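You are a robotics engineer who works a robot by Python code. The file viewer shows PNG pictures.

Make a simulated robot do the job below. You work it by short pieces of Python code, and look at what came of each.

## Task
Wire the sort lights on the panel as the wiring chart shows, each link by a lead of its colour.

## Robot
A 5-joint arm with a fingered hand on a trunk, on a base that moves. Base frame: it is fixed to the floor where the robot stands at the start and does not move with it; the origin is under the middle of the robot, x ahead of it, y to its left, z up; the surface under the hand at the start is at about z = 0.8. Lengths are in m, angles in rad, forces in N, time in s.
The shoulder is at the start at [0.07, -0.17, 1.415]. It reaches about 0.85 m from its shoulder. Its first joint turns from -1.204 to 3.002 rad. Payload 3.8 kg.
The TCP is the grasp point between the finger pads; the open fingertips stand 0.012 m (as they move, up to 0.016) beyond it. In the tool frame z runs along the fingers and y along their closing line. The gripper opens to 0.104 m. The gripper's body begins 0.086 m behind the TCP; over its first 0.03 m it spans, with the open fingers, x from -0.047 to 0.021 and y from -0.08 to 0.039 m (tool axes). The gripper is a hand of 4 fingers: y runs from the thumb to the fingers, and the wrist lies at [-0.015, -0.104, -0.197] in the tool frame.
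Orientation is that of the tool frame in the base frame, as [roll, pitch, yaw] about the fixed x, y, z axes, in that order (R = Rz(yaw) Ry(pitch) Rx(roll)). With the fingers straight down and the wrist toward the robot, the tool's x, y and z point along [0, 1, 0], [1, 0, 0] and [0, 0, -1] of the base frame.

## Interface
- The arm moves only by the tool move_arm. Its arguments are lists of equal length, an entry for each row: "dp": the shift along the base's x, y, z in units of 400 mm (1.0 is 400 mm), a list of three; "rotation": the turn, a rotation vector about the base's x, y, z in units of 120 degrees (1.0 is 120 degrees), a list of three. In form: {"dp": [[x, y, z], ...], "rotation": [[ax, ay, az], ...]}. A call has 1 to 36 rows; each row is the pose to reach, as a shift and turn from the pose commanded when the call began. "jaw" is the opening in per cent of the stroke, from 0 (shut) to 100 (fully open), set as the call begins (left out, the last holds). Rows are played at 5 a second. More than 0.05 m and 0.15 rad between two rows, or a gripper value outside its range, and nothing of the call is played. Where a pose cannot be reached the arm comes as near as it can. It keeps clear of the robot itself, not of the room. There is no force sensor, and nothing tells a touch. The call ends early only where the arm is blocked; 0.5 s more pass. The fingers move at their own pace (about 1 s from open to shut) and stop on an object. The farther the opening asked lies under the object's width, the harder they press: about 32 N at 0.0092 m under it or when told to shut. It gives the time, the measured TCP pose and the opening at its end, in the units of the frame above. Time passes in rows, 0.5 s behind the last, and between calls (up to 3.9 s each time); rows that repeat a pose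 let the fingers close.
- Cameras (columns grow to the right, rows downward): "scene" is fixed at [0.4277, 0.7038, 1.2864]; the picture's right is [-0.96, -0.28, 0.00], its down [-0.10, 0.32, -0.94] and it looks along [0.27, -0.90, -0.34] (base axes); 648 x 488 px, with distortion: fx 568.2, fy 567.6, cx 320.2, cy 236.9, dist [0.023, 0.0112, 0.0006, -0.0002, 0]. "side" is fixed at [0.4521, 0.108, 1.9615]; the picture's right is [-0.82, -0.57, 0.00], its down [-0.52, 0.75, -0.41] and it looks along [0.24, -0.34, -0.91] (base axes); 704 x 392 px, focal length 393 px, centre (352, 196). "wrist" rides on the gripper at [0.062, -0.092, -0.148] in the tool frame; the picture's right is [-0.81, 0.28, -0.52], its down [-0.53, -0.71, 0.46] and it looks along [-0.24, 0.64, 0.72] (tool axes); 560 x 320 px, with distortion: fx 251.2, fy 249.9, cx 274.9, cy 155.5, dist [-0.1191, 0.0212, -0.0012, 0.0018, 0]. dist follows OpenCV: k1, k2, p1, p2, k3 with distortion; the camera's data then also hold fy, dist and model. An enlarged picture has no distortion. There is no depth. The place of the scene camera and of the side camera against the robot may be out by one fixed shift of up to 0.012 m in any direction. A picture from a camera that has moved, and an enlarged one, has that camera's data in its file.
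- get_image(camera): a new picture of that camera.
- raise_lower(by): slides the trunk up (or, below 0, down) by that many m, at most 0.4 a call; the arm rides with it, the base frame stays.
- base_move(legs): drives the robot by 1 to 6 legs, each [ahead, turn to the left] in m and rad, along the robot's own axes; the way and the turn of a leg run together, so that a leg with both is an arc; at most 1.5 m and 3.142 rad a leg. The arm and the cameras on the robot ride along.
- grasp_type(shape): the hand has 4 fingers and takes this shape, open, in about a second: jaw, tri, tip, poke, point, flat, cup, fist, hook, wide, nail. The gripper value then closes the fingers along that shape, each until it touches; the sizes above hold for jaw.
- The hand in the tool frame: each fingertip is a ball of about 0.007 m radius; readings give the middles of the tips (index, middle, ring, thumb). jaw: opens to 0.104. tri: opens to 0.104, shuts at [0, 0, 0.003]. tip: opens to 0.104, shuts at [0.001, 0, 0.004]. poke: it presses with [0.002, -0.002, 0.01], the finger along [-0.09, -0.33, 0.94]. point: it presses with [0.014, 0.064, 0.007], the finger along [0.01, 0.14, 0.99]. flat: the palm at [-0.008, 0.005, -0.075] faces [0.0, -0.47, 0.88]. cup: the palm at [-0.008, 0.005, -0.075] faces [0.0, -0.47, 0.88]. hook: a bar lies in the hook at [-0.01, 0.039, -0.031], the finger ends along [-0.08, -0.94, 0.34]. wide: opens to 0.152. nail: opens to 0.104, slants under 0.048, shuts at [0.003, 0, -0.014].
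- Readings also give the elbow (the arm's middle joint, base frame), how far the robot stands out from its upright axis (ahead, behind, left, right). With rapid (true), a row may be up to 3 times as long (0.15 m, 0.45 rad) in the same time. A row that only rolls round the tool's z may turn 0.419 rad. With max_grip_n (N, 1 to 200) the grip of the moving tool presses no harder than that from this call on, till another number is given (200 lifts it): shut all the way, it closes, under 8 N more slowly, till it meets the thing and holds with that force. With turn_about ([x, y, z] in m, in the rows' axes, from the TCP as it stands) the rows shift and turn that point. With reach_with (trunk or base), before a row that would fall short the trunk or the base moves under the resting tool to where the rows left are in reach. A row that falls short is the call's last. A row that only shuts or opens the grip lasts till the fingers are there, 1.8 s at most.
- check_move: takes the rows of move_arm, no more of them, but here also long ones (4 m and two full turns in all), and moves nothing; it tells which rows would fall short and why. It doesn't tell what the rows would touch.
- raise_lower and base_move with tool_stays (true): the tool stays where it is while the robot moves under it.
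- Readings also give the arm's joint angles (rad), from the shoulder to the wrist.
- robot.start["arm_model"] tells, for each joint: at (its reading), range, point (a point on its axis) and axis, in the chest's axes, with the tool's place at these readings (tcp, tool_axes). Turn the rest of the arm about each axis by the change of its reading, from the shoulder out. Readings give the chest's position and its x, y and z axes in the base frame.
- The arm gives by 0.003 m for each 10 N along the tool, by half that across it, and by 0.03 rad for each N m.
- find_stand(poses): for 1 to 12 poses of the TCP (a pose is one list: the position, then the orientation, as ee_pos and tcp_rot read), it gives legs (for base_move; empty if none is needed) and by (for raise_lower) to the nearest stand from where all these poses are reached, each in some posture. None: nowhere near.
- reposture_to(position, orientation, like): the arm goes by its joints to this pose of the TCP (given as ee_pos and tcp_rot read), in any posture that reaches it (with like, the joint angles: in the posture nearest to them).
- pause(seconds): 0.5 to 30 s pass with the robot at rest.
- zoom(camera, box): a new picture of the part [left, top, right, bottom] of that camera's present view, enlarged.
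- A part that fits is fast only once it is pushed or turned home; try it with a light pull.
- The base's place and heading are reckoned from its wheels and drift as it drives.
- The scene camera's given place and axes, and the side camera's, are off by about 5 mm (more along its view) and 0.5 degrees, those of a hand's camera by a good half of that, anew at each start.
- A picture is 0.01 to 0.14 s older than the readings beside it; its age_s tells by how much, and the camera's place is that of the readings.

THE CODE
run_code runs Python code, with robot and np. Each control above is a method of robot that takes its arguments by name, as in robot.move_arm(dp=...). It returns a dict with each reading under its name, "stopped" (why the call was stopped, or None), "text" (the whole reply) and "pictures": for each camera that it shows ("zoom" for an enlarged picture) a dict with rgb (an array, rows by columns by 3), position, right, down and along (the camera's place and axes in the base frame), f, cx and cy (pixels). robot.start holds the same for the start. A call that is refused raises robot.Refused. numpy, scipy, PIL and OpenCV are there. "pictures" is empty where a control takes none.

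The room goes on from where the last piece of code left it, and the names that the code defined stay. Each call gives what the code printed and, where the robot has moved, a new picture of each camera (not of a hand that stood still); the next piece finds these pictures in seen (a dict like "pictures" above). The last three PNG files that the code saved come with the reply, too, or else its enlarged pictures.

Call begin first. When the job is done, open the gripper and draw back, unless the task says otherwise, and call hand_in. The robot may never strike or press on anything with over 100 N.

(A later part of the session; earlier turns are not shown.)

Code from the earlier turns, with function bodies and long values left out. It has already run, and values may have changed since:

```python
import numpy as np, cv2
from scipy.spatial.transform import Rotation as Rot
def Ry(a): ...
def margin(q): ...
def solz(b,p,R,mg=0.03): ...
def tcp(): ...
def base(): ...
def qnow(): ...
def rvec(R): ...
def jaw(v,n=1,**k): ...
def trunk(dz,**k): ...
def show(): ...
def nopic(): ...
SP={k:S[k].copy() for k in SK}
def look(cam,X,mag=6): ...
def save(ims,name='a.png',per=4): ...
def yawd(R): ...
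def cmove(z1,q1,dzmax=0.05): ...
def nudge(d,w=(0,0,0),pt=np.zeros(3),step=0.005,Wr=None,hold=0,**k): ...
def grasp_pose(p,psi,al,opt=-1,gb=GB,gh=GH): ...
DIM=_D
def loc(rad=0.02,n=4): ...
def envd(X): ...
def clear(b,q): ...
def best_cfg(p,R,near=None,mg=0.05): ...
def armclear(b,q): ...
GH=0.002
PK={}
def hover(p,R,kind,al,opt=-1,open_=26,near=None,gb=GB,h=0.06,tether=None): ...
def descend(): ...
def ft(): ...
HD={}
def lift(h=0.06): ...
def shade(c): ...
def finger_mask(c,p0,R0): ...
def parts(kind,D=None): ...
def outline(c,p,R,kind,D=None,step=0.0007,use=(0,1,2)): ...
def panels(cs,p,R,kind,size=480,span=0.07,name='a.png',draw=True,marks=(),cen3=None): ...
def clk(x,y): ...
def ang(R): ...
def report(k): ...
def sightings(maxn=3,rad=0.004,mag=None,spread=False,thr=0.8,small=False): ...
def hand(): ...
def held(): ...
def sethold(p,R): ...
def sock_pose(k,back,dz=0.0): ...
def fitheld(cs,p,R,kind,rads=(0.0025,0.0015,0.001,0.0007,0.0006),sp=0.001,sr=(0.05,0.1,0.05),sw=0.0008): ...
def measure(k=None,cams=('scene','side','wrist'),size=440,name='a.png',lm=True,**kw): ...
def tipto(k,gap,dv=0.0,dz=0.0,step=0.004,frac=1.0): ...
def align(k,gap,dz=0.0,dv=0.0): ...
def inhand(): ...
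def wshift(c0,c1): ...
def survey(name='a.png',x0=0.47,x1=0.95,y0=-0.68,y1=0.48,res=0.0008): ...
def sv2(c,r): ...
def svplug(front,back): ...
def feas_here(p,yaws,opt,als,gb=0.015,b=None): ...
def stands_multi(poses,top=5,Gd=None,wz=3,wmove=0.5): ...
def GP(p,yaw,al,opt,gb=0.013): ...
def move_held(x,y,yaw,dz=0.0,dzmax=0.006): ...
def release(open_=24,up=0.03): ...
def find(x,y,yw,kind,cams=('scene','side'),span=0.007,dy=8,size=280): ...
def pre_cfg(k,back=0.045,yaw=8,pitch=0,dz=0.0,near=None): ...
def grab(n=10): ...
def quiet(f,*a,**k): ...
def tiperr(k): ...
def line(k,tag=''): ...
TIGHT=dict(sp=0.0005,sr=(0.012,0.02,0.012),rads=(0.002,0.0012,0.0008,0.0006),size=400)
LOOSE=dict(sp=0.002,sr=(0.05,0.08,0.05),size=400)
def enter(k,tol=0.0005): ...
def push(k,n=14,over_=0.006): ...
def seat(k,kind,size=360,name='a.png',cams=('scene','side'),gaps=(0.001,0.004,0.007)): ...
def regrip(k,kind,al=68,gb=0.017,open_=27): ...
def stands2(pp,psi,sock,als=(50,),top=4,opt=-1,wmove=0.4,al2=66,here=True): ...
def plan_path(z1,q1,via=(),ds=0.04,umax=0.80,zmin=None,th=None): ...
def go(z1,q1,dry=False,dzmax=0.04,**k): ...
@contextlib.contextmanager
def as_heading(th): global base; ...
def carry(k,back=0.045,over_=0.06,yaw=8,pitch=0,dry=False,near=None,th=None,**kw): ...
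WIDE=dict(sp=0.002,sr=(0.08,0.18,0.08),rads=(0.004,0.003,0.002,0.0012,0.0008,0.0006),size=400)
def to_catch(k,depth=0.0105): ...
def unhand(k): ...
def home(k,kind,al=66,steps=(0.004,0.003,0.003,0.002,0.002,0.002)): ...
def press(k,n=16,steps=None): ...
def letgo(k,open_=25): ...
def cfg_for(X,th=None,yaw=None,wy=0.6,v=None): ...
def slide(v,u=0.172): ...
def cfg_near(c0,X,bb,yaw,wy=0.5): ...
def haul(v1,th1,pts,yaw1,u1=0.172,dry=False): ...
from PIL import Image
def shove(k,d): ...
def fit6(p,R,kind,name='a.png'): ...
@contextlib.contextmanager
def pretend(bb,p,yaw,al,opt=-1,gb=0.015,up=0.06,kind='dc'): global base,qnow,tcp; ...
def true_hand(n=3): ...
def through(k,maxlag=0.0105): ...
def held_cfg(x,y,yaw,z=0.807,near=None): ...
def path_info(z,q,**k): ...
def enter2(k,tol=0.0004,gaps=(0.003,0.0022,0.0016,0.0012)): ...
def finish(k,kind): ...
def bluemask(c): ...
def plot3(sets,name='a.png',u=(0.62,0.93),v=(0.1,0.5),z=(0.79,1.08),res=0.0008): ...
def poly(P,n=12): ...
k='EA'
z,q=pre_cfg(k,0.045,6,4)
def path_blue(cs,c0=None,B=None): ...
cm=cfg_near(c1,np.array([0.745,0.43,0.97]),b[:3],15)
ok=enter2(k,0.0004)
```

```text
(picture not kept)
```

```python
print(HD['off'],HD['w'],WIDE)
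r=measure(k,lm=False,**WIDE);r=measure(k,lm=False,**WIDE);print(HD['off'])
z_=look('side',SP[k]-[0.008,0,0],14)['rgb'];s_=look('scene',SP[k]-[0.008,0,0],8)['rgb']
g=lambda a:np.clip(a*1.7,0,255).astype(np.uint8)
Image.fromarray(np.hstack([g(z_),g(s_)[48:440]])).save('b.png');nopic()
```

```text
[ 0.0035 -0.0024 -0.003 ] [-0.002  -0.0025 -0.0012] {'sp': 0.002, 'sr': (0.08, 0.18, 0.08), 'rads': (0.004, 0.003, 0.002, 0.0012, 0.0008, 0.0006), 'size': 400}
moved in hand [ 0.7  1.  -0.2] [ 0.6 -3.  -1.1] ['50/59(pin 0)', '22/30(pin 20)', '83/93(pin 0)'] wrist off [ 1.7 -1.2 -0. ]
tip-socket (u,v,z) mm [ 2.1 -4.1  0.9] face [-11.8  -3.9  -1.1] yaw -0.7 nose-up 8.0 roll 2.2
moved in hand [-0.2  0.2  0. ] [ 0.1 -0.5  0.5] ['57/65(pin 0)', '23/35(pin 23)', '86/98(pin 0)'] wrist off [ 0.5 -0.1 -0.4]
tip-socket (u,v,z) mm [ 2.4 -3.9  0.5] face [-11.4  -3.9  -1.5] yaw -0.2 nose-up 8.4 roll 2.3
[ 0.0058 -0.0038 -0.0034]
at 1871 s; pictures: a.png, b.png, n.png
```

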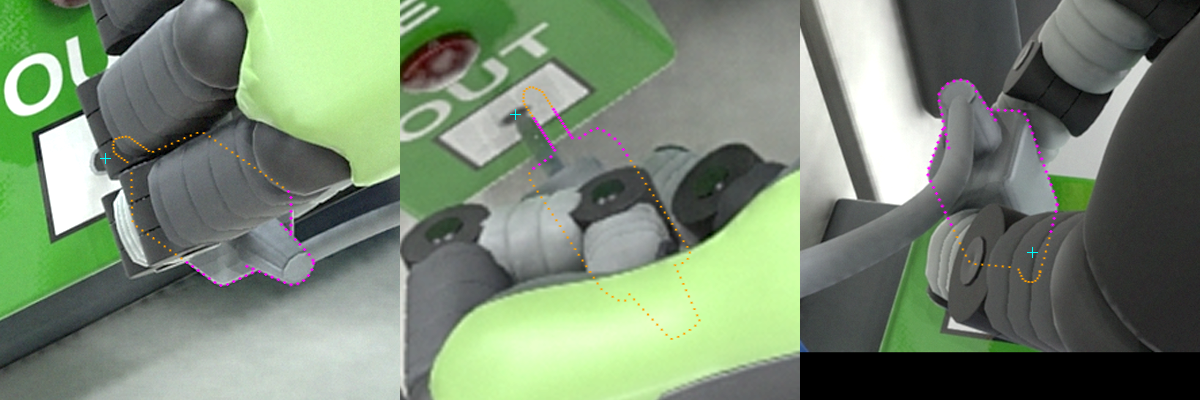

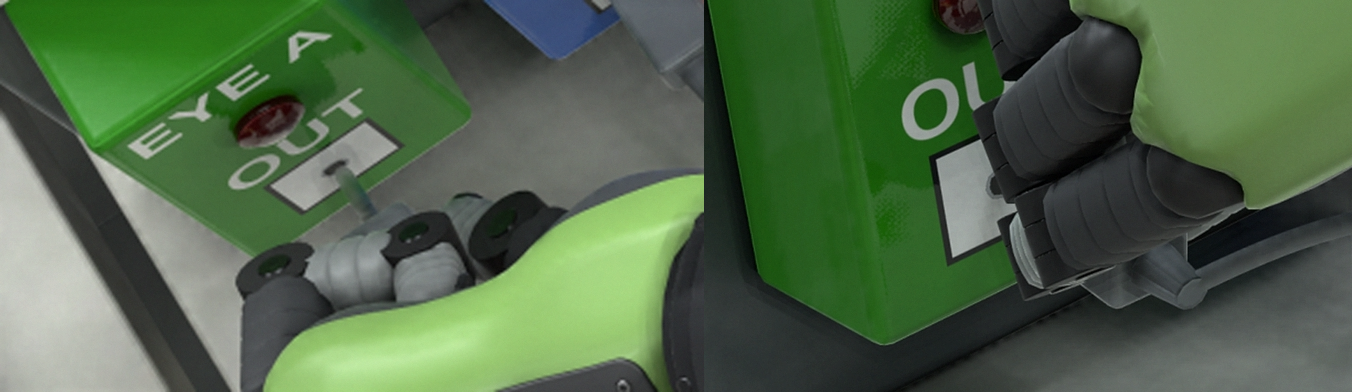

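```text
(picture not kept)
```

```python
nudge([-0.012,0,0],pt=HD['P'],step=0.003);HD['off']=np.array([0.001,0.0,-0.0005])
r=measure(k,lm=False,**WIDE);r=measure(k,lm=False,**WIDE);print(HD['off'],ft());nopic()
```

```text
moved in hand [-0.7 -0.7  1.8] [-0.9 -3.7  0.5] ['45/64(pin 2)', '86/102(pin 78)', '79/93(pin 0)'] wrist off [0.  0.2 0.2]
tip-socket (u,v,z) mm [-14.7  -0.1   6. ] face [-28.4  -0.2   3.1] yaw 0.7 nose-up 12.1 roll 1.7
moved in hand [-0.2 -0.1  0.3] [-1.1 -0.7 -0.4] ['49/64(pin 1)', '86/100(pin 78)', '75/91(pin 0)'] wrist off [ 0.1  0.1 -0.3]
tip-socket (u,v,z) mm [-14.8  -0.1   6.2] face [-28.4  -0.2   3.1] yaw 0.6 nose-up 12.8 roll 0.7
[ 0.0012  0.0003 -0.0006] w 7.9 index [1.  8.8 4.3] thumb [  0.3 -12.    2.6]
at 1878 s; pictures: scene, wrist, side, a.png, n.png
```

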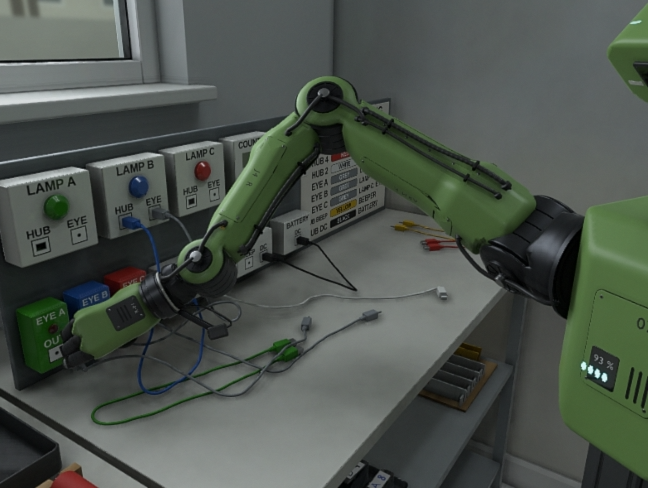

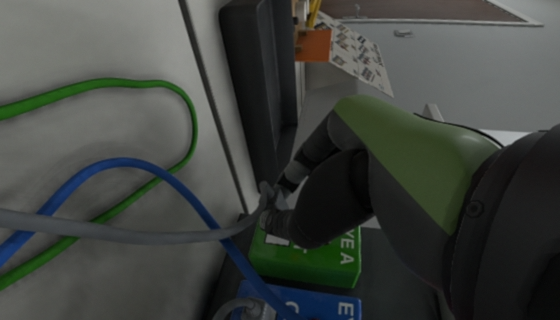

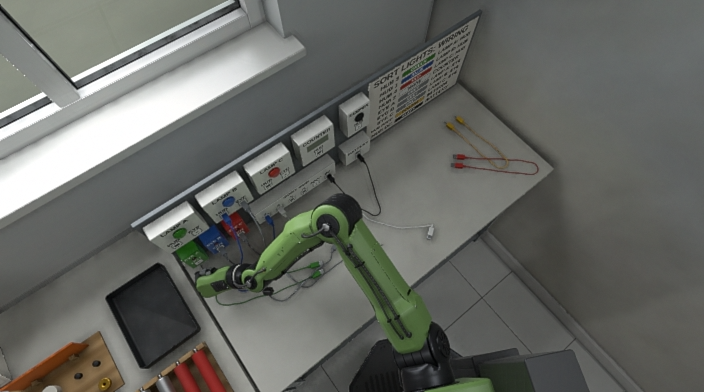

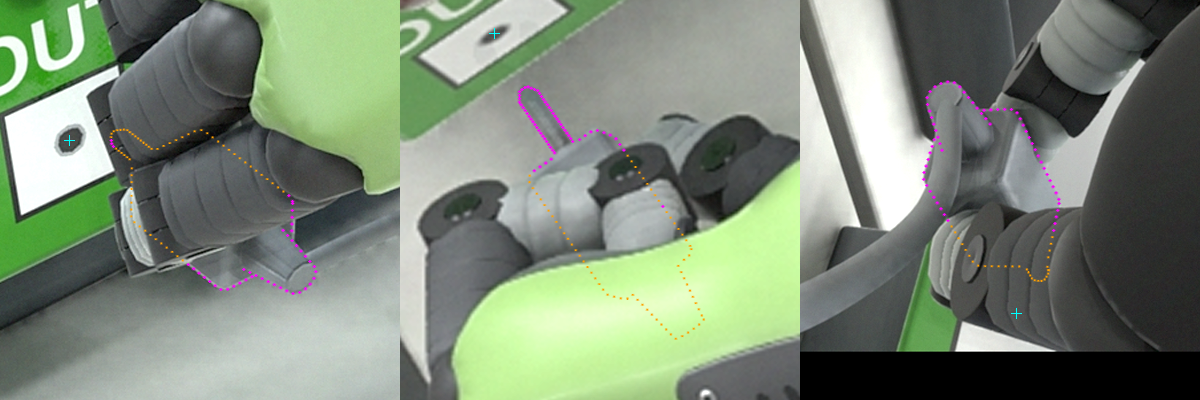

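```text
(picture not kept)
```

```python
align(k,0.013);r=measure(k,lm=False,**TIGHT);tipto(k,0.010);r=measure(k,lm=False,**TIGHT);print(HD['off'],ft(),armclear(base(),qnow()));nopic()
```

```text
moved in hand [-0.4  0.5  0.2] [-0.3 -1.9 -0. ] ['45/74(pin 0)', '0/1(pin 0)', '48/81(pin 0)'] wrist off [-0.2 -0.3 -0.1]
tip-socket (u,v,z) mm [-14.1  -1.6   1. ] face [-28.1  -1.8   0.3] yaw 0.8 nose-up 2.7 roll 1.5
moved in hand [-0.4 -0.2  1.3] [ 0.2 -5.1  0.1] ['65/88(pin 0)', '0/0(pin 0)', '64/100(pin 0)'] wrist off [-0.1 -0.   0.3]
tip-socket (u,v,z) mm [-11.    1.9   3.5] face [-24.9   1.7   2.1] yaw 0.9 nose-up 5.7 roll 1.6
[ 0.0009  0.0001 -0.0004] w 7.6 index [ 0.9 10.1  3.8] thumb [  0.  -11.9   2.5] [0.023 0.179 0.093 0.075]
at 1890 s; pictures: scene, wrist, side, a.png, n.png
```

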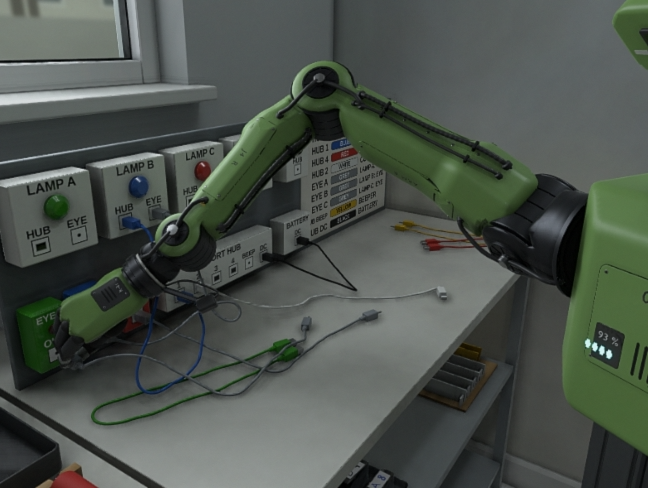

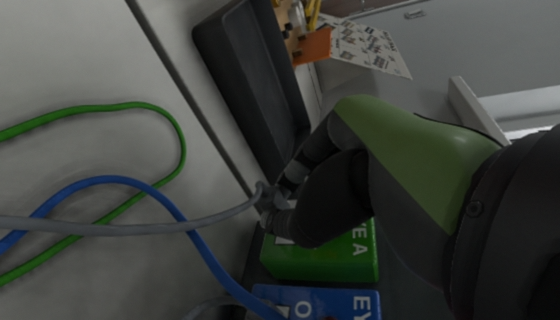

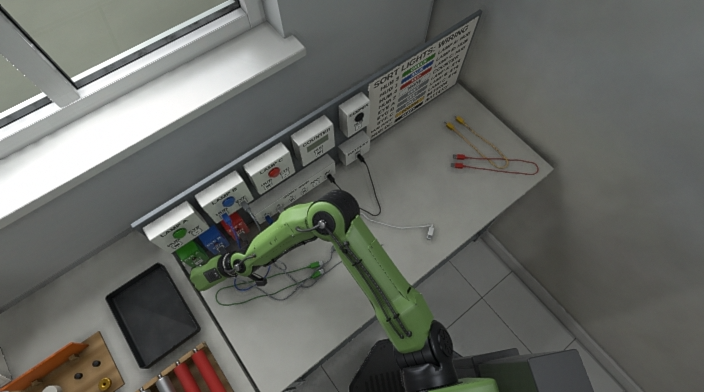

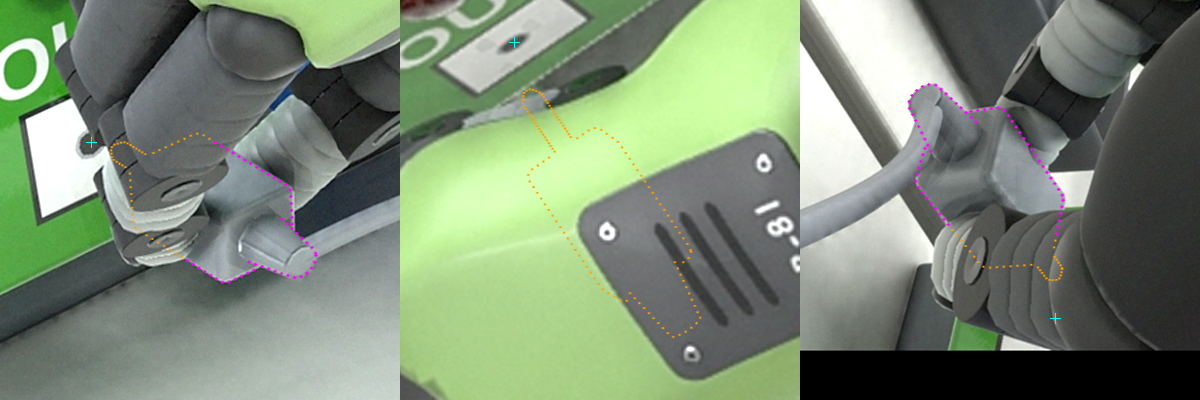

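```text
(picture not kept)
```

```python
jaw(0,3,max_grip_n=14)
def tipto2(k,gap,pitch=0,dv=0.0,dz=0.0,step=0.004,settle=False):
    pl=DIM[HD['kind']]['pl'];pt=HD['P']+pl*HD['R'][:,0];Rt=Ry(np.radians(-pitch))@HD['R'].T;X=SP[k]+[-gap,dv,dz]
    if settle:
        z,q=best_cfg(X-Rt@pt-HD['off'],Rt,qnow());b=base();n=int(np.ceil(abs(z-b[3])/0.012)) if abs(z-b[3])>0.004 else 0
        for i in range(n):
            d=(z-base()[3])/(n-i);t=tcp()[0]+tcp()[1]@pt;trunk(d);t2=tcp()[0]+tcp()[1]@pt;nudge(t-t2,rvec(Rt@hand()[1].T)/(n-i),pt)
    p0,R0=hand();nudge(X-(p0+R0@pt),rvec(Rt@R0.T),pt,step=step)
r=measure(k,lm=False,**LOOSE);alpha=lambda:np.degrees(np.arccos(-tcp()[1][2,2]));print('alpha',alpha())
pt_=float(np.degrees(-Rot.from_matrix(held()[1]).as_euler('ZYX')[1]))+46-alpha();print(pt_)
tipto2(k,0.014,pt_,settle=True);r=measure(k,lm=False,**LOOSE);print('alpha',alpha(),HD['off'],ft());nopic()
```

```text
moved in hand [-0.5  0.3  0.4] [ 0.8 -1.9 -1.5] ['70/85(pin 0)', '0/0(pin 0)', '77/100(pin 0)'] wrist off [-0.3  0.1 -0. ]
tip-socket (u,v,z) mm [-11.8   1.7   4.2] face [-25.7   1.9   2.3] yaw -0.7 nose-up 7.6 roll 2.4
alpha 37.20972376168468
16.381910788121587
moved in hand [-0.1 -0.8 -0.6] [-0.5  1.4 -0.8] ['65/75(pin 0)', '41/63(pin 40)', '68/97(pin 0)'] wrist off [ 0.3 -0.4  1.2]
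tip-socket (u,v,z) mm [-13.5  -0.5  -0.9] face [-27.   -0.3  -4.5] yaw -0.8 nose-up 14.9 roll -0.6
alpha 45.39272016643772 [ 0.0009 -0.0003  0.0007] w 8.4 index [ 0.9 10.1  3.8] thumb [  0.  -11.2   1.7]
at 1899 s; pictures: scene, wrist, side, a.png, n.png
```

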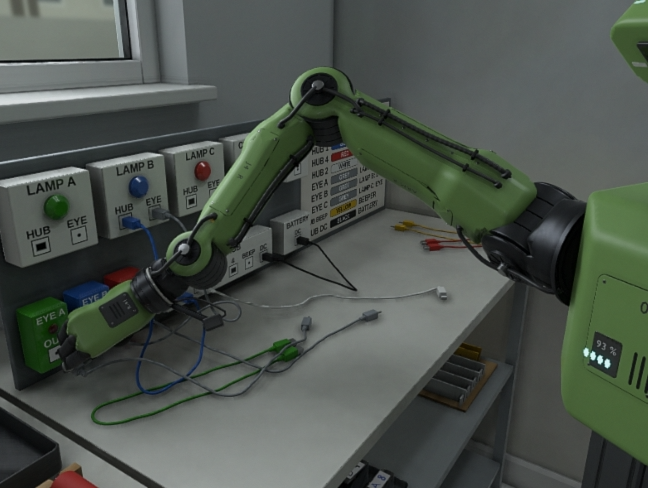

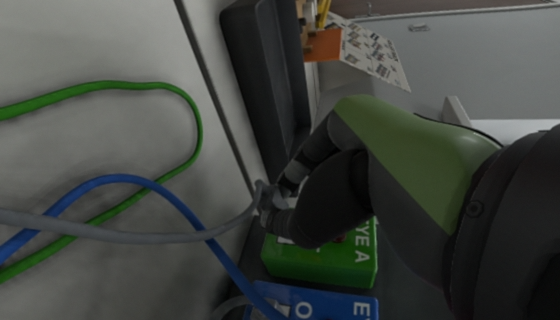

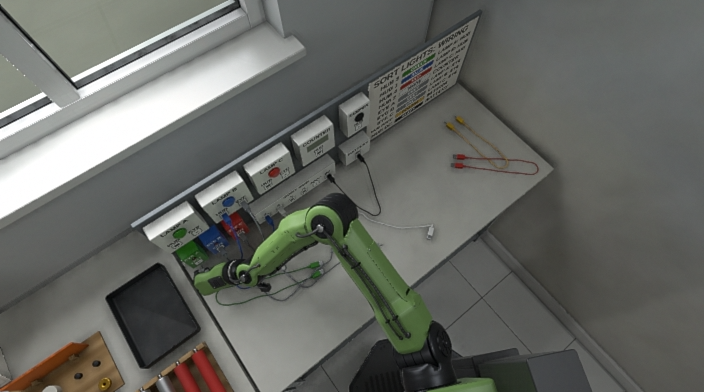

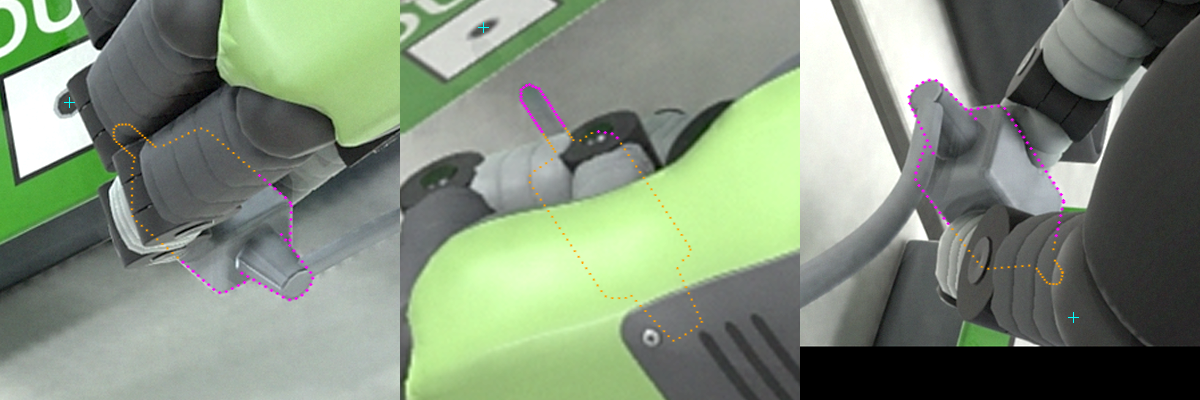

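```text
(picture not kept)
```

```python
FINE=dict(sp=0.0004,sr=(0.012,0.03,0.012),rads=(0.0012,0.0009,0.0006),size=400)
def tipshift(k,gap,dv=0.0,dz=0.0,step=0.003):
    pt=HD['P']+DIM[HD['kind']]['pl']*HD['R'][:,0];nudge(np.array([-gap,dv,dz])-tiperr(k),pt=pt,step=step)
tipshift(k,0.009);r=measure(k,lm=False,**FINE)
tipshift(k,0.005);r=measure(k,lm=False,**FINE);print(HD['off'],ft());nopic()
```

```text
moved in hand [ 0.2 -0.1  0.4] [-0.1 -1.1 -0.1] ['11/20(pin 0)', '17/26(pin 16)', '23/47(pin 0)'] wrist off [0.7 0.1 0.2]
tip-socket (u,v,z) mm [-8.5  0.   1. ] face [-21.9   0.2  -2.9] yaw -0.6 nose-up 16.0 roll -0.9
moved in hand [-0.  -0.4  0.1] [-0.  -1.7  0.3] ['15/30(pin 0)', '9/24(pin 9)', '23/51(pin 0)'] wrist off [-0.3  0.   0.3]
tip-socket (u,v,z) mm [-6.4  0.2  1.3] face [-19.7   0.2  -2.9] yaw -0.2 nose-up 17.5 roll -1.2
[ 0.0013 -0.0001  0.0013] w 5.1 index [6.6 6.2 3.8] thumb [-9.9 -6.5 -0.2]
at 1905 s; pictures: scene, wrist, side, a.png, n.png
```

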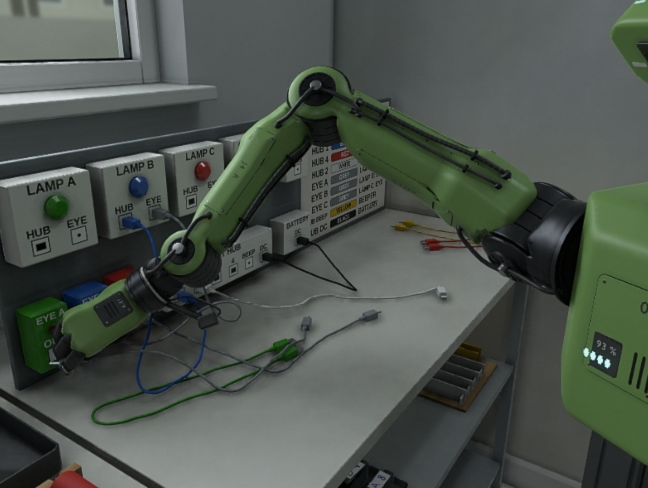

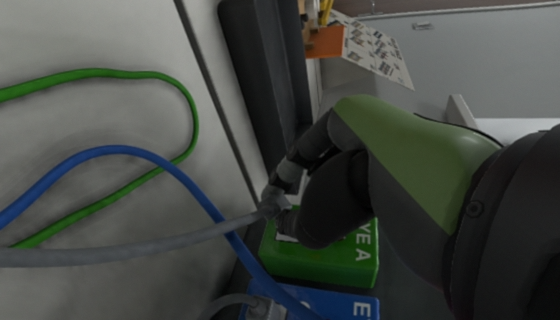

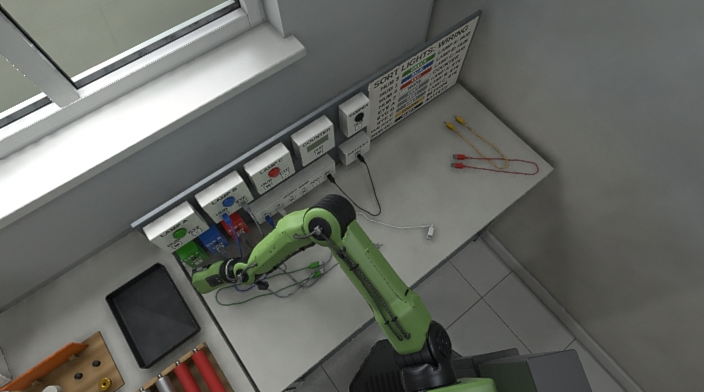

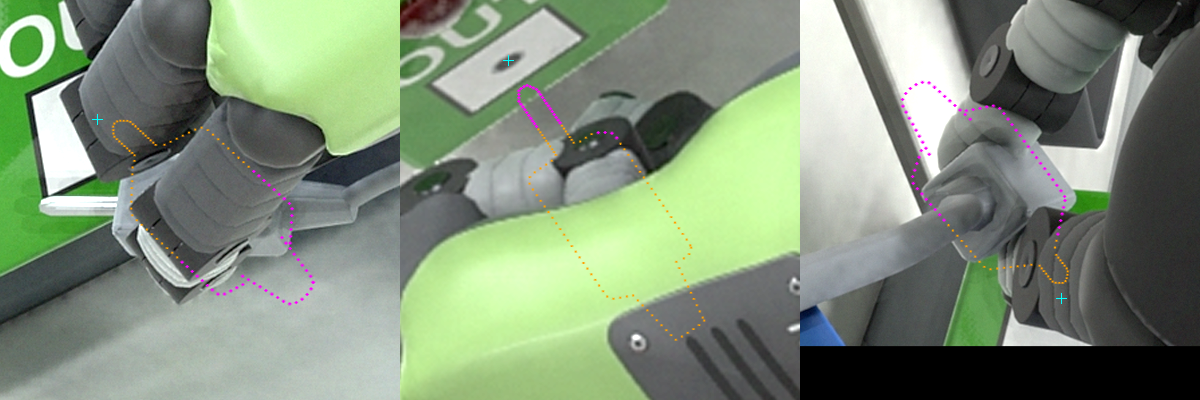

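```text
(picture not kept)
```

```python
jaw(0,2,max_grip_n=7);print(ft())
nudge([-0.05,0.005,0],step=0.006);print(ft());show()
nudge([-0.07,0.008,0.0],step=0.008);print(ft());show();nopic()
```

```text
w 5.9 index [0.1 7.4 4.2] thumb [ -7.2 -12.2   2.1]
w 4.7 index [0.1 7.4 4.2] thumb [ -8.2 -13.8   1.7]
tcp [0.8233 0.4095 0.8521] base [0.1726 0.1013 1.0556] hd 62.7 q [-0.661  2.203  1.939 -0.579  1.337] w 0.0047
w 4.7 index [0.1 7.4 4.2] thumb [ -8.2 -13.8   1.7]
tcp [0.7538 0.4185 0.8538] base [0.1726 0.1013 1.0556] hd 62.7 q [-0.677  2.334  2.157 -0.81   1.468] w 0.0047
at 1910 s; pictures: scene, wrist, side, n.png
```

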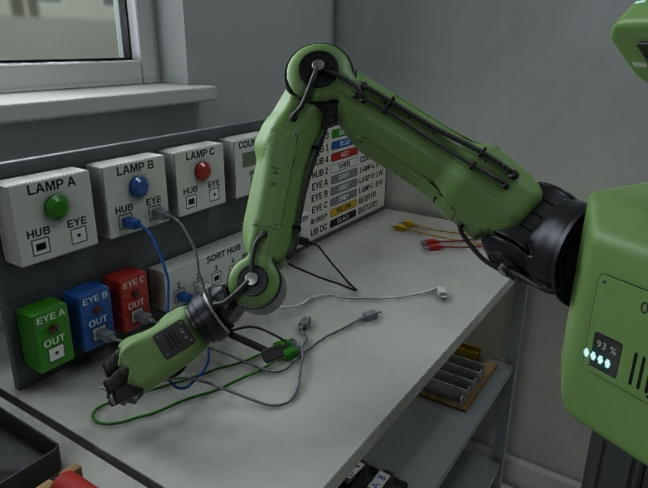

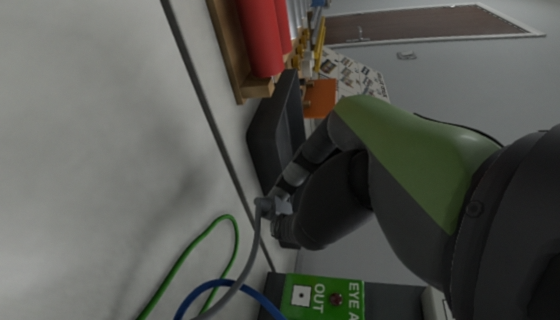

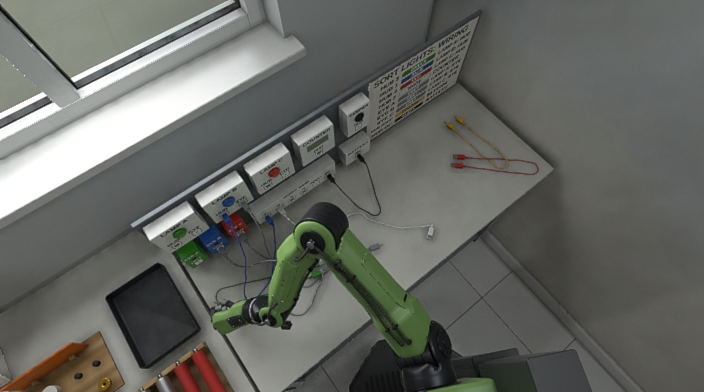

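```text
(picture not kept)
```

```python
nudge([-0.06,-0.01,0.0],step=0.008);trunk(-0.022);print(ft());show();print(alpha(),armclear(base(),qnow()))
p_=tcp()[0];g=lambda a:np.clip(a*1.6,0,255).astype(np.uint8)
Image.fromarray(np.hstack([g(look('scene',p_,5)['rgb'])[84:404],g(look('wrist',p_,3.5)['rgb']),g(look('side',p_,10)['rgb'])[36:356,152:552]])).save('a.png');nopic()
```

```text
w 4.7 index [0.1 7.4 4.2] thumb [ -8.2 -13.8   1.7]
tcp [0.6952 0.4074 0.8336] base [0.1722 0.1013 1.0373] hd 62.7 q [-0.703  2.445  2.354 -1.03   1.58 ] w 0.0047
46.80766296083317 [0.045 0.201 0.173 0.112]
Traceback (most recent call last):
  File "code187", line 3, in <module>
    Image.fromarray(np.hstack([g(look('scene',p_,5)['rgb'])[84:404],g(look('wrist',p_,3.5)['rgb']),g(look('side',p_,10)['rgb'])[36:356,152:552]])).save('a.png');nopic()
                    ~~~~~~~~~^^^^^^^^^^^^^^^^^^^^^^^^^^^^^^^^^^^^^^^^^^^^^^^^^^^^^^^^^^^^^^^^^^^^^^^^^^^^^^^^^^^^^^^^^^^^^^^^^^^^^^^^^^^^^^^^^^^^
ValueError: all the input array dimensions except for the concatenation axis must match exactly, but along dimension 0, the array at index 0 has size 320 and the array at index 1 has size 318
at 1913 s; pictures: scene, wrist, side, 3376_zoom.png, 3377_zoom.png, 3378_zoom.png
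```

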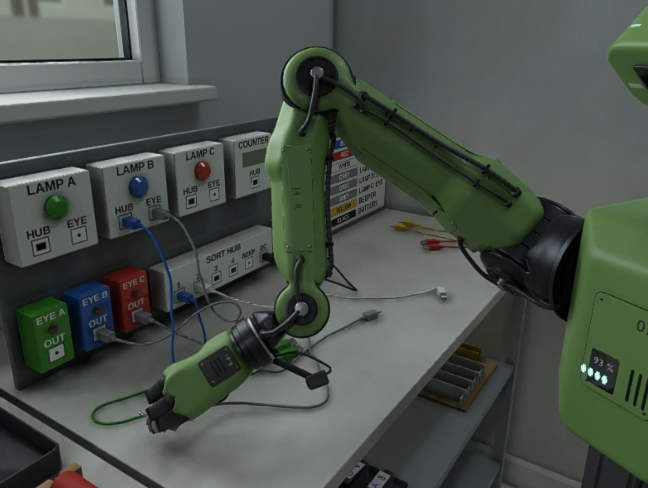

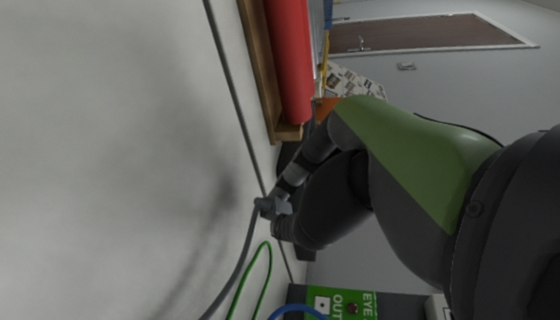

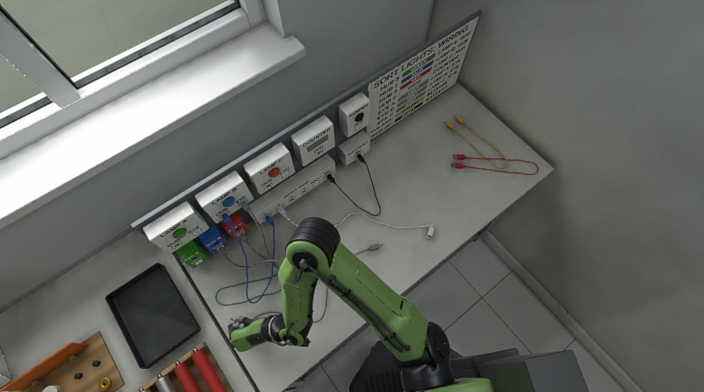

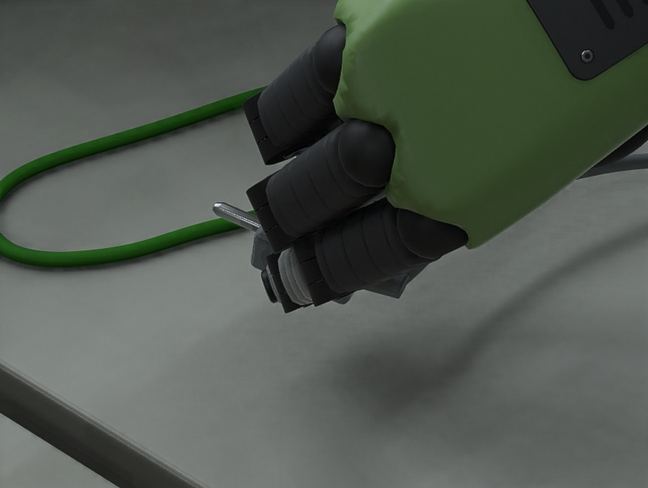

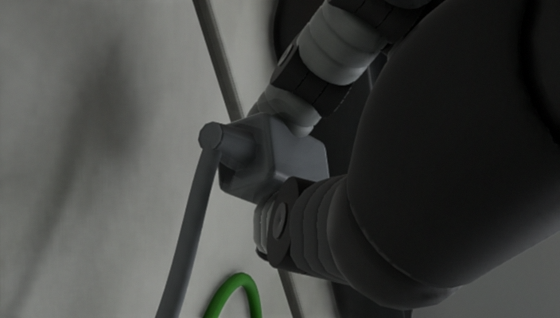

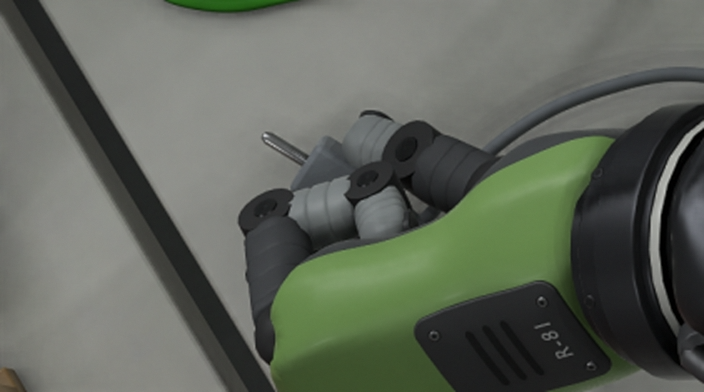

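```python
nudge([-0.003,-0.015,0.0],step=0.008);trunk(0.8175-tcp()[0][2]);trunk(0.8115-tcp()[0][2]);print(ft());show()
jaw(14,2);jaw(28,4);lift(0.10);show();nopic()
```

```text
w 4.6 index [0.1 7.4 4.2] thumb [ -8.2 -13.8   1.7]
tcp [0.6917 0.3933 0.8116] base [0.1725 0.1005 1.0163] hd 62.7 q [-0.677  2.365  2.395 -1.051  1.497] w 0.0046
tcp [0.6909 0.3924 0.9108] base [0.1723 0.1    1.1122] hd 62.7 q [-0.668  2.351  2.398 -1.045  1.482] w 0.0288
at 1920 s; pictures: scene, wrist, side, n.png
```

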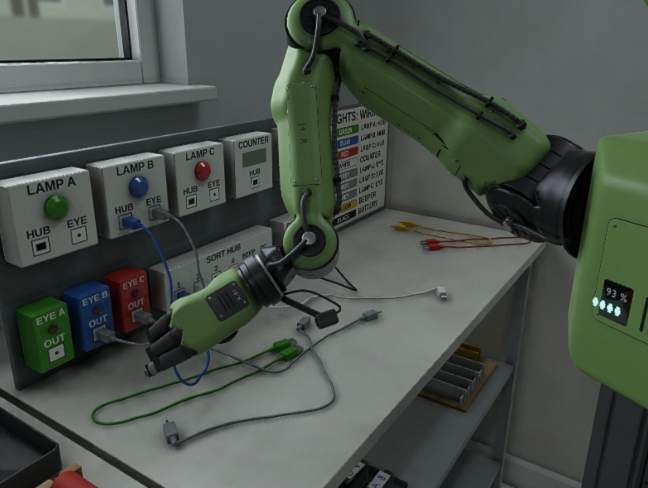

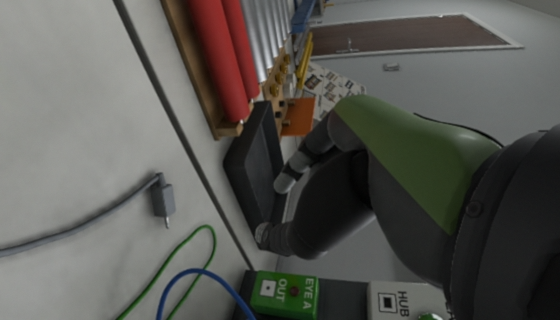

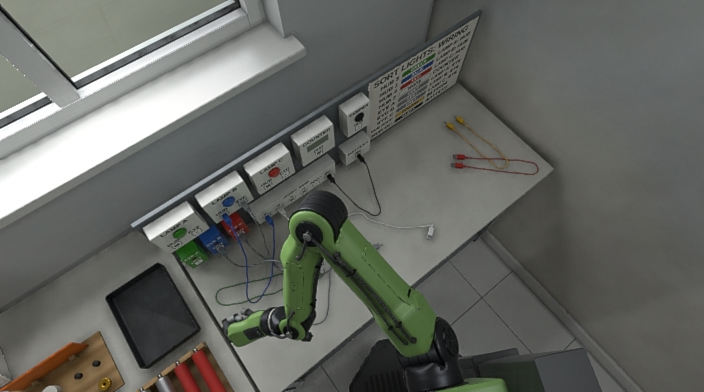

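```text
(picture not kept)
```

```python
def pix2table(c,uv,z=0.807):
    M=np.array([c['right'],c['down'],c['along']]).T;d=M@np.r_[(uv[0]-c['cx'])/c['f'],(uv[1]-c['cy'])/c['f'],1];return c['position']+d*(z-c['position'][2])/d[2]
lift(0.08);cs_=look('scene',np.array([0.70,0.385,0.807]),5);Image.fromarray(np.clip(cs_['rgb']*1.5,0,255).astype(np.uint8)).save('a.png')
cw_=look('wrist',np.array([0.70,0.385,0.807]),3.5);Image.fromarray(np.clip(cw_['rgb']*1.5,0,255).astype(np.uint8)).save('b.png');nopic()
```

```text
at 1922 s; pictures: scene, wrist, side, a.png, b.png, n.png
```

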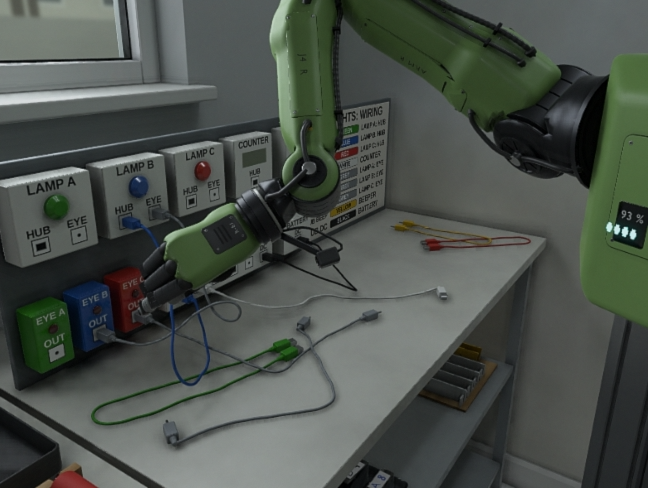

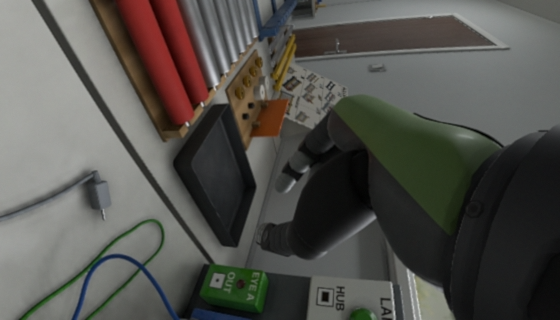

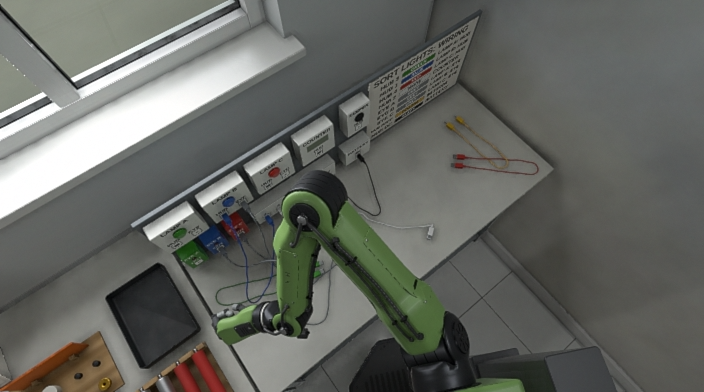

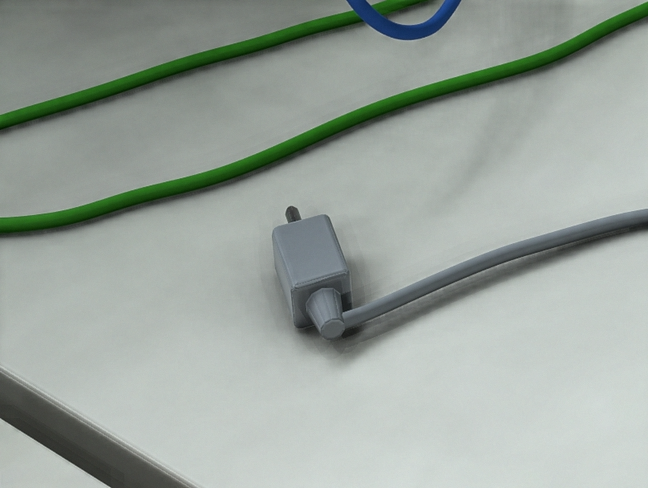

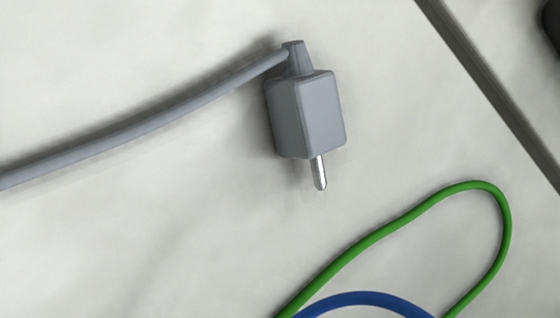

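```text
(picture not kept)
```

```python
a_=pix2table(cs_,(301,221),0.814);b_=pix2table(cs_,(320,282),0.814);yw=np.degrees(np.arctan2(*(a_-b_)[1::-1]));print(a_,b_,yw)
p,R,ims=find(a_[0],a_[1],yw,'jack',cams=('scene',));save(ims,'a.png',4);pg,Rg=p.copy(),R.copy()
feas_here(pg,[yawd(Rg)],-1,[48,52,56])
o=stands2(pg,np.radians(yawd(Rg)),'EA',als=(52,),top=4);nopic()
```

```text
[0.7045 0.3879 0.814 ] [0.6826 0.4016 0.814 ] -31.927321277222905
plug [0.7062 0.3871 0.807 ] -30.7 [0.81]
  -30            |           |           
1.79 al 52 at 0.173 0.10 (here) pick 95 z 1.17 q [-0.66  1.22  2.16 -1.76  0.99] | plug 65 z 1.10 q [-0.8   2.19  1.74 -0.53  1.33] drift 0.8 | z2 1.02
1.81 al 52 at 0.175 0.06 pick 100 z 1.19 q [-0.61  1.16  2.04 -1.71  0.97] | plug 70 z 1.12 q [-0.87  2.17  1.67 -0.55  1.38] drift 0.8 | z2 1.04
1.81 al 52 at 0.175 0.03 pick 100 z 1.18 q [-0.48  1.12  2.   -1.73  0.84] | plug 75 z 1.13 q [-0.91  2.11  1.6  -0.55  1.38] drift 0.8 | z2 1.06
1.84 al 52 at 0.175 0.09 pick 100 z 1.20 q [-0.75  1.21  2.08 -1.7   1.11] | plug 70 z 1.12 q [-0.79  2.03  1.73 -0.57  1.22] drift 0.7 | z2 1.04
at 1922 s; pictures: a.png, n.png
```

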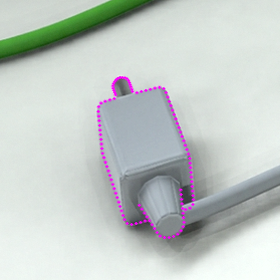

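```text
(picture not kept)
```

```python
def pick_cfg(p,R,al,opt=-1,gb=0.015,th=None):
    b=base()[:3].copy()
    if th is not None: b[2]=np.radians(th)
    gp,gR=grasp_pose(p,np.radians(yawd(R)),np.radians(al),opt,gb,GH)
    s=[x for x in solz(b,gp,gR,0.04) if x[3][2]>0.88 and 0.93<x[0]<1.486-0.024 and clear(np.r_[b,x[0]],x[1])>-0.001]
    return max(s,key=lambda x:min(margin(x[1]),0.3)+min(0.3,abs(x[1][1]-np.pi/2)))[:2]
z,q=pick_cfg(pg,Rg,51,th=95);print(z,q);path_info(z+0.16,q,th=95)
go(z+0.16,q,th=95);loc(0.02);loc(0.004,3)
save(hover(pg,Rg,'jack',51),'a.png',3);show();nopic()
```

```text
1.1786339332076423 [-0.6619  1.2139  2.154  -1.7332  0.9988]
clear 0.092
[0.692 0.393 0.988] yaw -2.2 nose-up 17.3 roll 3.0 [ 1.21 -0.69  2.25  2.4  -1.1   1.44]
[0.691 0.393 0.987] yaw -4.6 nose-up 16.6 roll 3.5 [ 1.22 -0.71  2.15  2.41 -1.16  1.41]
[0.691 0.393 0.986] yaw -6.8 nose-up 16.2 roll 3.7 [ 1.23 -0.73  2.06  2.4  -1.21  1.38]
[0.691 0.394 0.985] yaw -8.9 nose-up 16.1 roll 3.5 [ 1.24 -0.74  1.98  2.4  -1.26  1.34]
[0.691 0.394 0.983] yaw -10.8 nose-up 16.2 roll 3.2 [ 1.25 -0.75  1.9   2.39 -1.31  1.31]
[0.691 0.394 0.982] yaw -12.8 nose-up 16.4 roll 2.7 [ 1.26 -0.76  1.82  2.38 -1.36  1.28]
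[0.691 0.394 0.981] yaw -14.8 nose-up 16.8 roll 2.1 [ 1.27 -0.77  1.75  2.37 -1.41  1.25]
[0.691 0.395 0.98 ] yaw -16.8 nose-up 17.4 roll 1.4 [ 1.28 -0.77  1.67  2.35 -1.45  1.22]
[0.691 0.395 0.979] yaw -18.9 nose-up 18.1 roll 0.7 [ 1.29 -0.77  1.6   2.34 -1.5   1.18]
[0.691 0.395 0.978] yaw -21.0 nose-up 18.9 roll -0.2 [ 1.3  -0.76  1.53  2.31 -1.54  1.15]
[0.691 0.395 0.976] yaw -23.2 nose-up 19.9 roll -1.1 [ 1.31 -0.75  1.46  2.29 -1.58  1.12]
[0.691 0.395 0.975] yaw -25.4 nose-up 21.2 roll -2.1 [ 1.32 -0.74  1.39  2.25 -1.63  1.09]
[0.691 0.396 0.974] yaw -27.6 nose-up 22.8 roll -3.3 [ 1.33 -0.73  1.33  2.22 -1.67  1.06]
[0.691 0.396 0.973] yaw -29.6 nose-up 24.6 roll -4.6 [ 1.34 -0.71  1.27  2.18 -1.72  1.03]
[0.691 0.396 0.972] yaw -32.5 nose-up 23.4 roll -4.2 [ 1.34 -0.66  1.21  2.15 -1.73  1.  ]
loc (5, 5, 0.03) shift [-0.9  0.9 -0.7] [-0.3  -0.05  0.2 ]
loc (4, 4, 0.02) shift [-0.   0.1 -0.7] [-0.31 -0.05 -0.02]
pick cfg 1.181 [-0.6701  1.216   2.1491 -1.7274  1.0081] [0.022 0.17  0.12  0.072]
off [ 0.429   1.4507 -0.396 ] [0.85] (array([-1.5,  0.8,  0.4]), array([0.01, 0.07, 0.13]))
tcp [0.6898 0.3968 0.8341] base [0.1717 0.0997 1.2023] hd 95.2 q [-0.672  1.216  2.15  -1.726  1.011] w 0.027
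at 1966 s; pictures: scene, wrist, side, a.png, n.png
```

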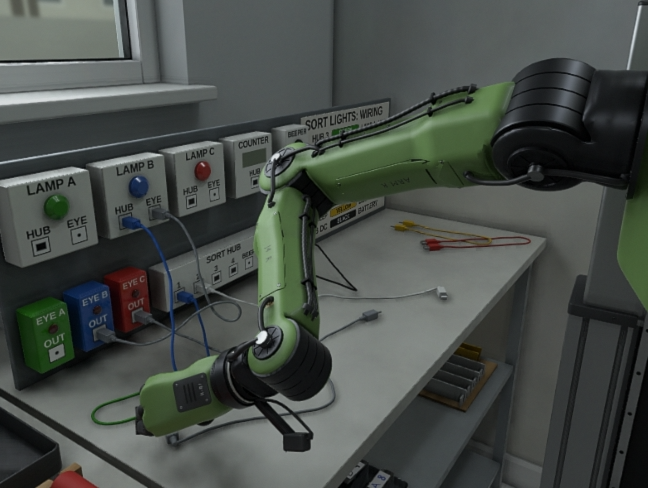

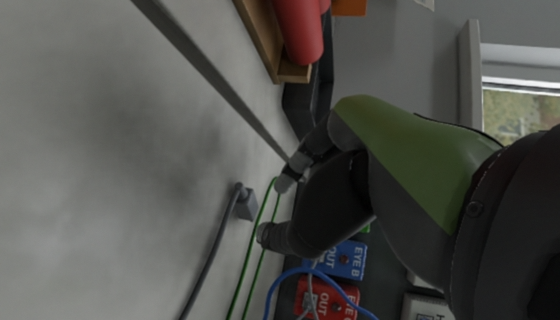

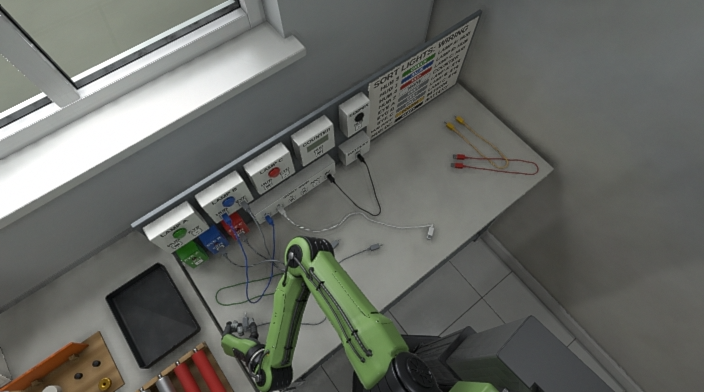

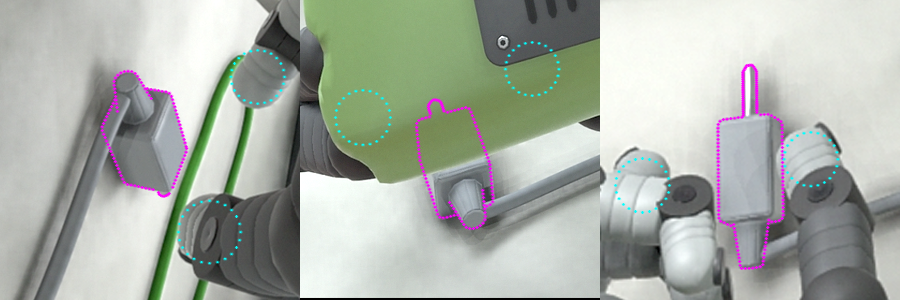

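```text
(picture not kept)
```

```python
PK['gp']=PK['gp']-[0,0,0.001];descend();grab(10);lift(0.10);show();measure(None,lm=False,**LOOSE);print(held()[0],ang(held()[1]),inhand())
with as_heading(64): z,q=pre_cfg(k,0.045,6,2);b=base()
cm=cfg_near(np.r_[z+0.1,q],np.array([0.735,0.425,0.94]),b[:3],12);print(z,q,cm)
path_info(cm[0],cm[1:],th=64);nopic()
```

```text
down (array([0.5, 0.8, 0.1]), array([-0.35,  0.08,  0.07]))
w 8.5 index [ 0.3 10.8  5.5] thumb [  0.1 -13.4   3. ]
tcp [0.6916 0.3946 0.9107] base [0.1722 0.1007 1.2793] hd 95.2 q [-0.675  1.218  2.152 -1.731  1.012] w 0.0082
moved in hand [-1.2  0.6 -0.8] [-2.3  1.6 -1.8] ['41/44(pin 0)', '100/154(pin 46)', '54/86(pin 0)'] wrist off [ 0.5 -0.8  0.4]
[0.7057 0.3862 0.9061] yaw -32.6 nose-up -0.1 roll -2.6 P [-6.4 -1.1 15.3]  yaw -1.9 nose-up -0.3 roll -2.4
1.0488043985124962 [-0.5737  2.045   1.9247 -0.5631  1.0328] [ 1.1389 -0.5388  2.099   2.147  -0.5174  1.017 ]
clear 0.057
[0.694 0.396 0.913] yaw -28.8 nose-up -1.8 roll -2.1 [ 1.27 -0.69  1.27  2.18 -1.66  1.01]
[0.698 0.399 0.915] yaw -24.9 nose-up -3.1 roll -1.8 [ 1.27 -0.69  1.33  2.21 -1.58  1.01]
[0.701 0.401 0.917] yaw -21.0 nose-up -4.2 roll -1.4 [ 1.26 -0.7   1.38  2.22 -1.51  1.01]
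[0.704 0.403 0.919] yaw -17.3 nose-up -5.0 roll -1.0 [ 1.26 -0.7   1.44  2.24 -1.43  1.01]
[0.707 0.405 0.921] yaw -13.6 nose-up -5.7 roll -0.5 [ 1.25 -0.7   1.5   2.24 -1.35  1.01]
[0.71  0.407 0.923] yaw -9.9 nose-up -6.3 roll 0.0 [ 1.24 -0.69  1.56  2.25 -1.27  1.01]
[0.713 0.41  0.925] yaw -6.3 nose-up -6.8 roll 0.6 [ 1.23 -0.68  1.62  2.25 -1.18  1.01]
[0.716 0.412 0.927] yaw -2.7 nose-up -7.1 roll 1.1 [ 1.22 -0.67  1.68  2.25 -1.09  1.01]
[0.719 0.414 0.929] yaw 1.1 nose-up -7.3 roll 1.6 [ 1.21 -0.65  1.74  2.24 -1.    1.01]
[0.723 0.416 0.932] yaw 4.9 nose-up -7.2 roll 2.0 [ 1.2  -0.62  1.81  2.23 -0.9   1.01]
[0.726 0.418 0.934] yaw 9.0 nose-up -6.7 roll 2.0 [ 1.18 -0.6   1.88  2.22 -0.79  1.01]
[0.729 0.421 0.936] yaw 13.5 nose-up -5.7 roll 1.2 [ 1.16 -0.56  1.97  2.2  -0.68  1.02]
[0.732 0.423 0.938] yaw 18.4 nose-up -3.7 roll -1.5 [ 1.14 -0.54  2.09  2.17 -0.56  1.02]
[0.735 0.425 0.94 ] yaw 19.5 nose-up -4.3 roll -1.9 [ 1.14 -0.54  2.1   2.15 -0.52  1.02]
at 1974 s; pictures: scene, wrist, side, a.png, n.png
```

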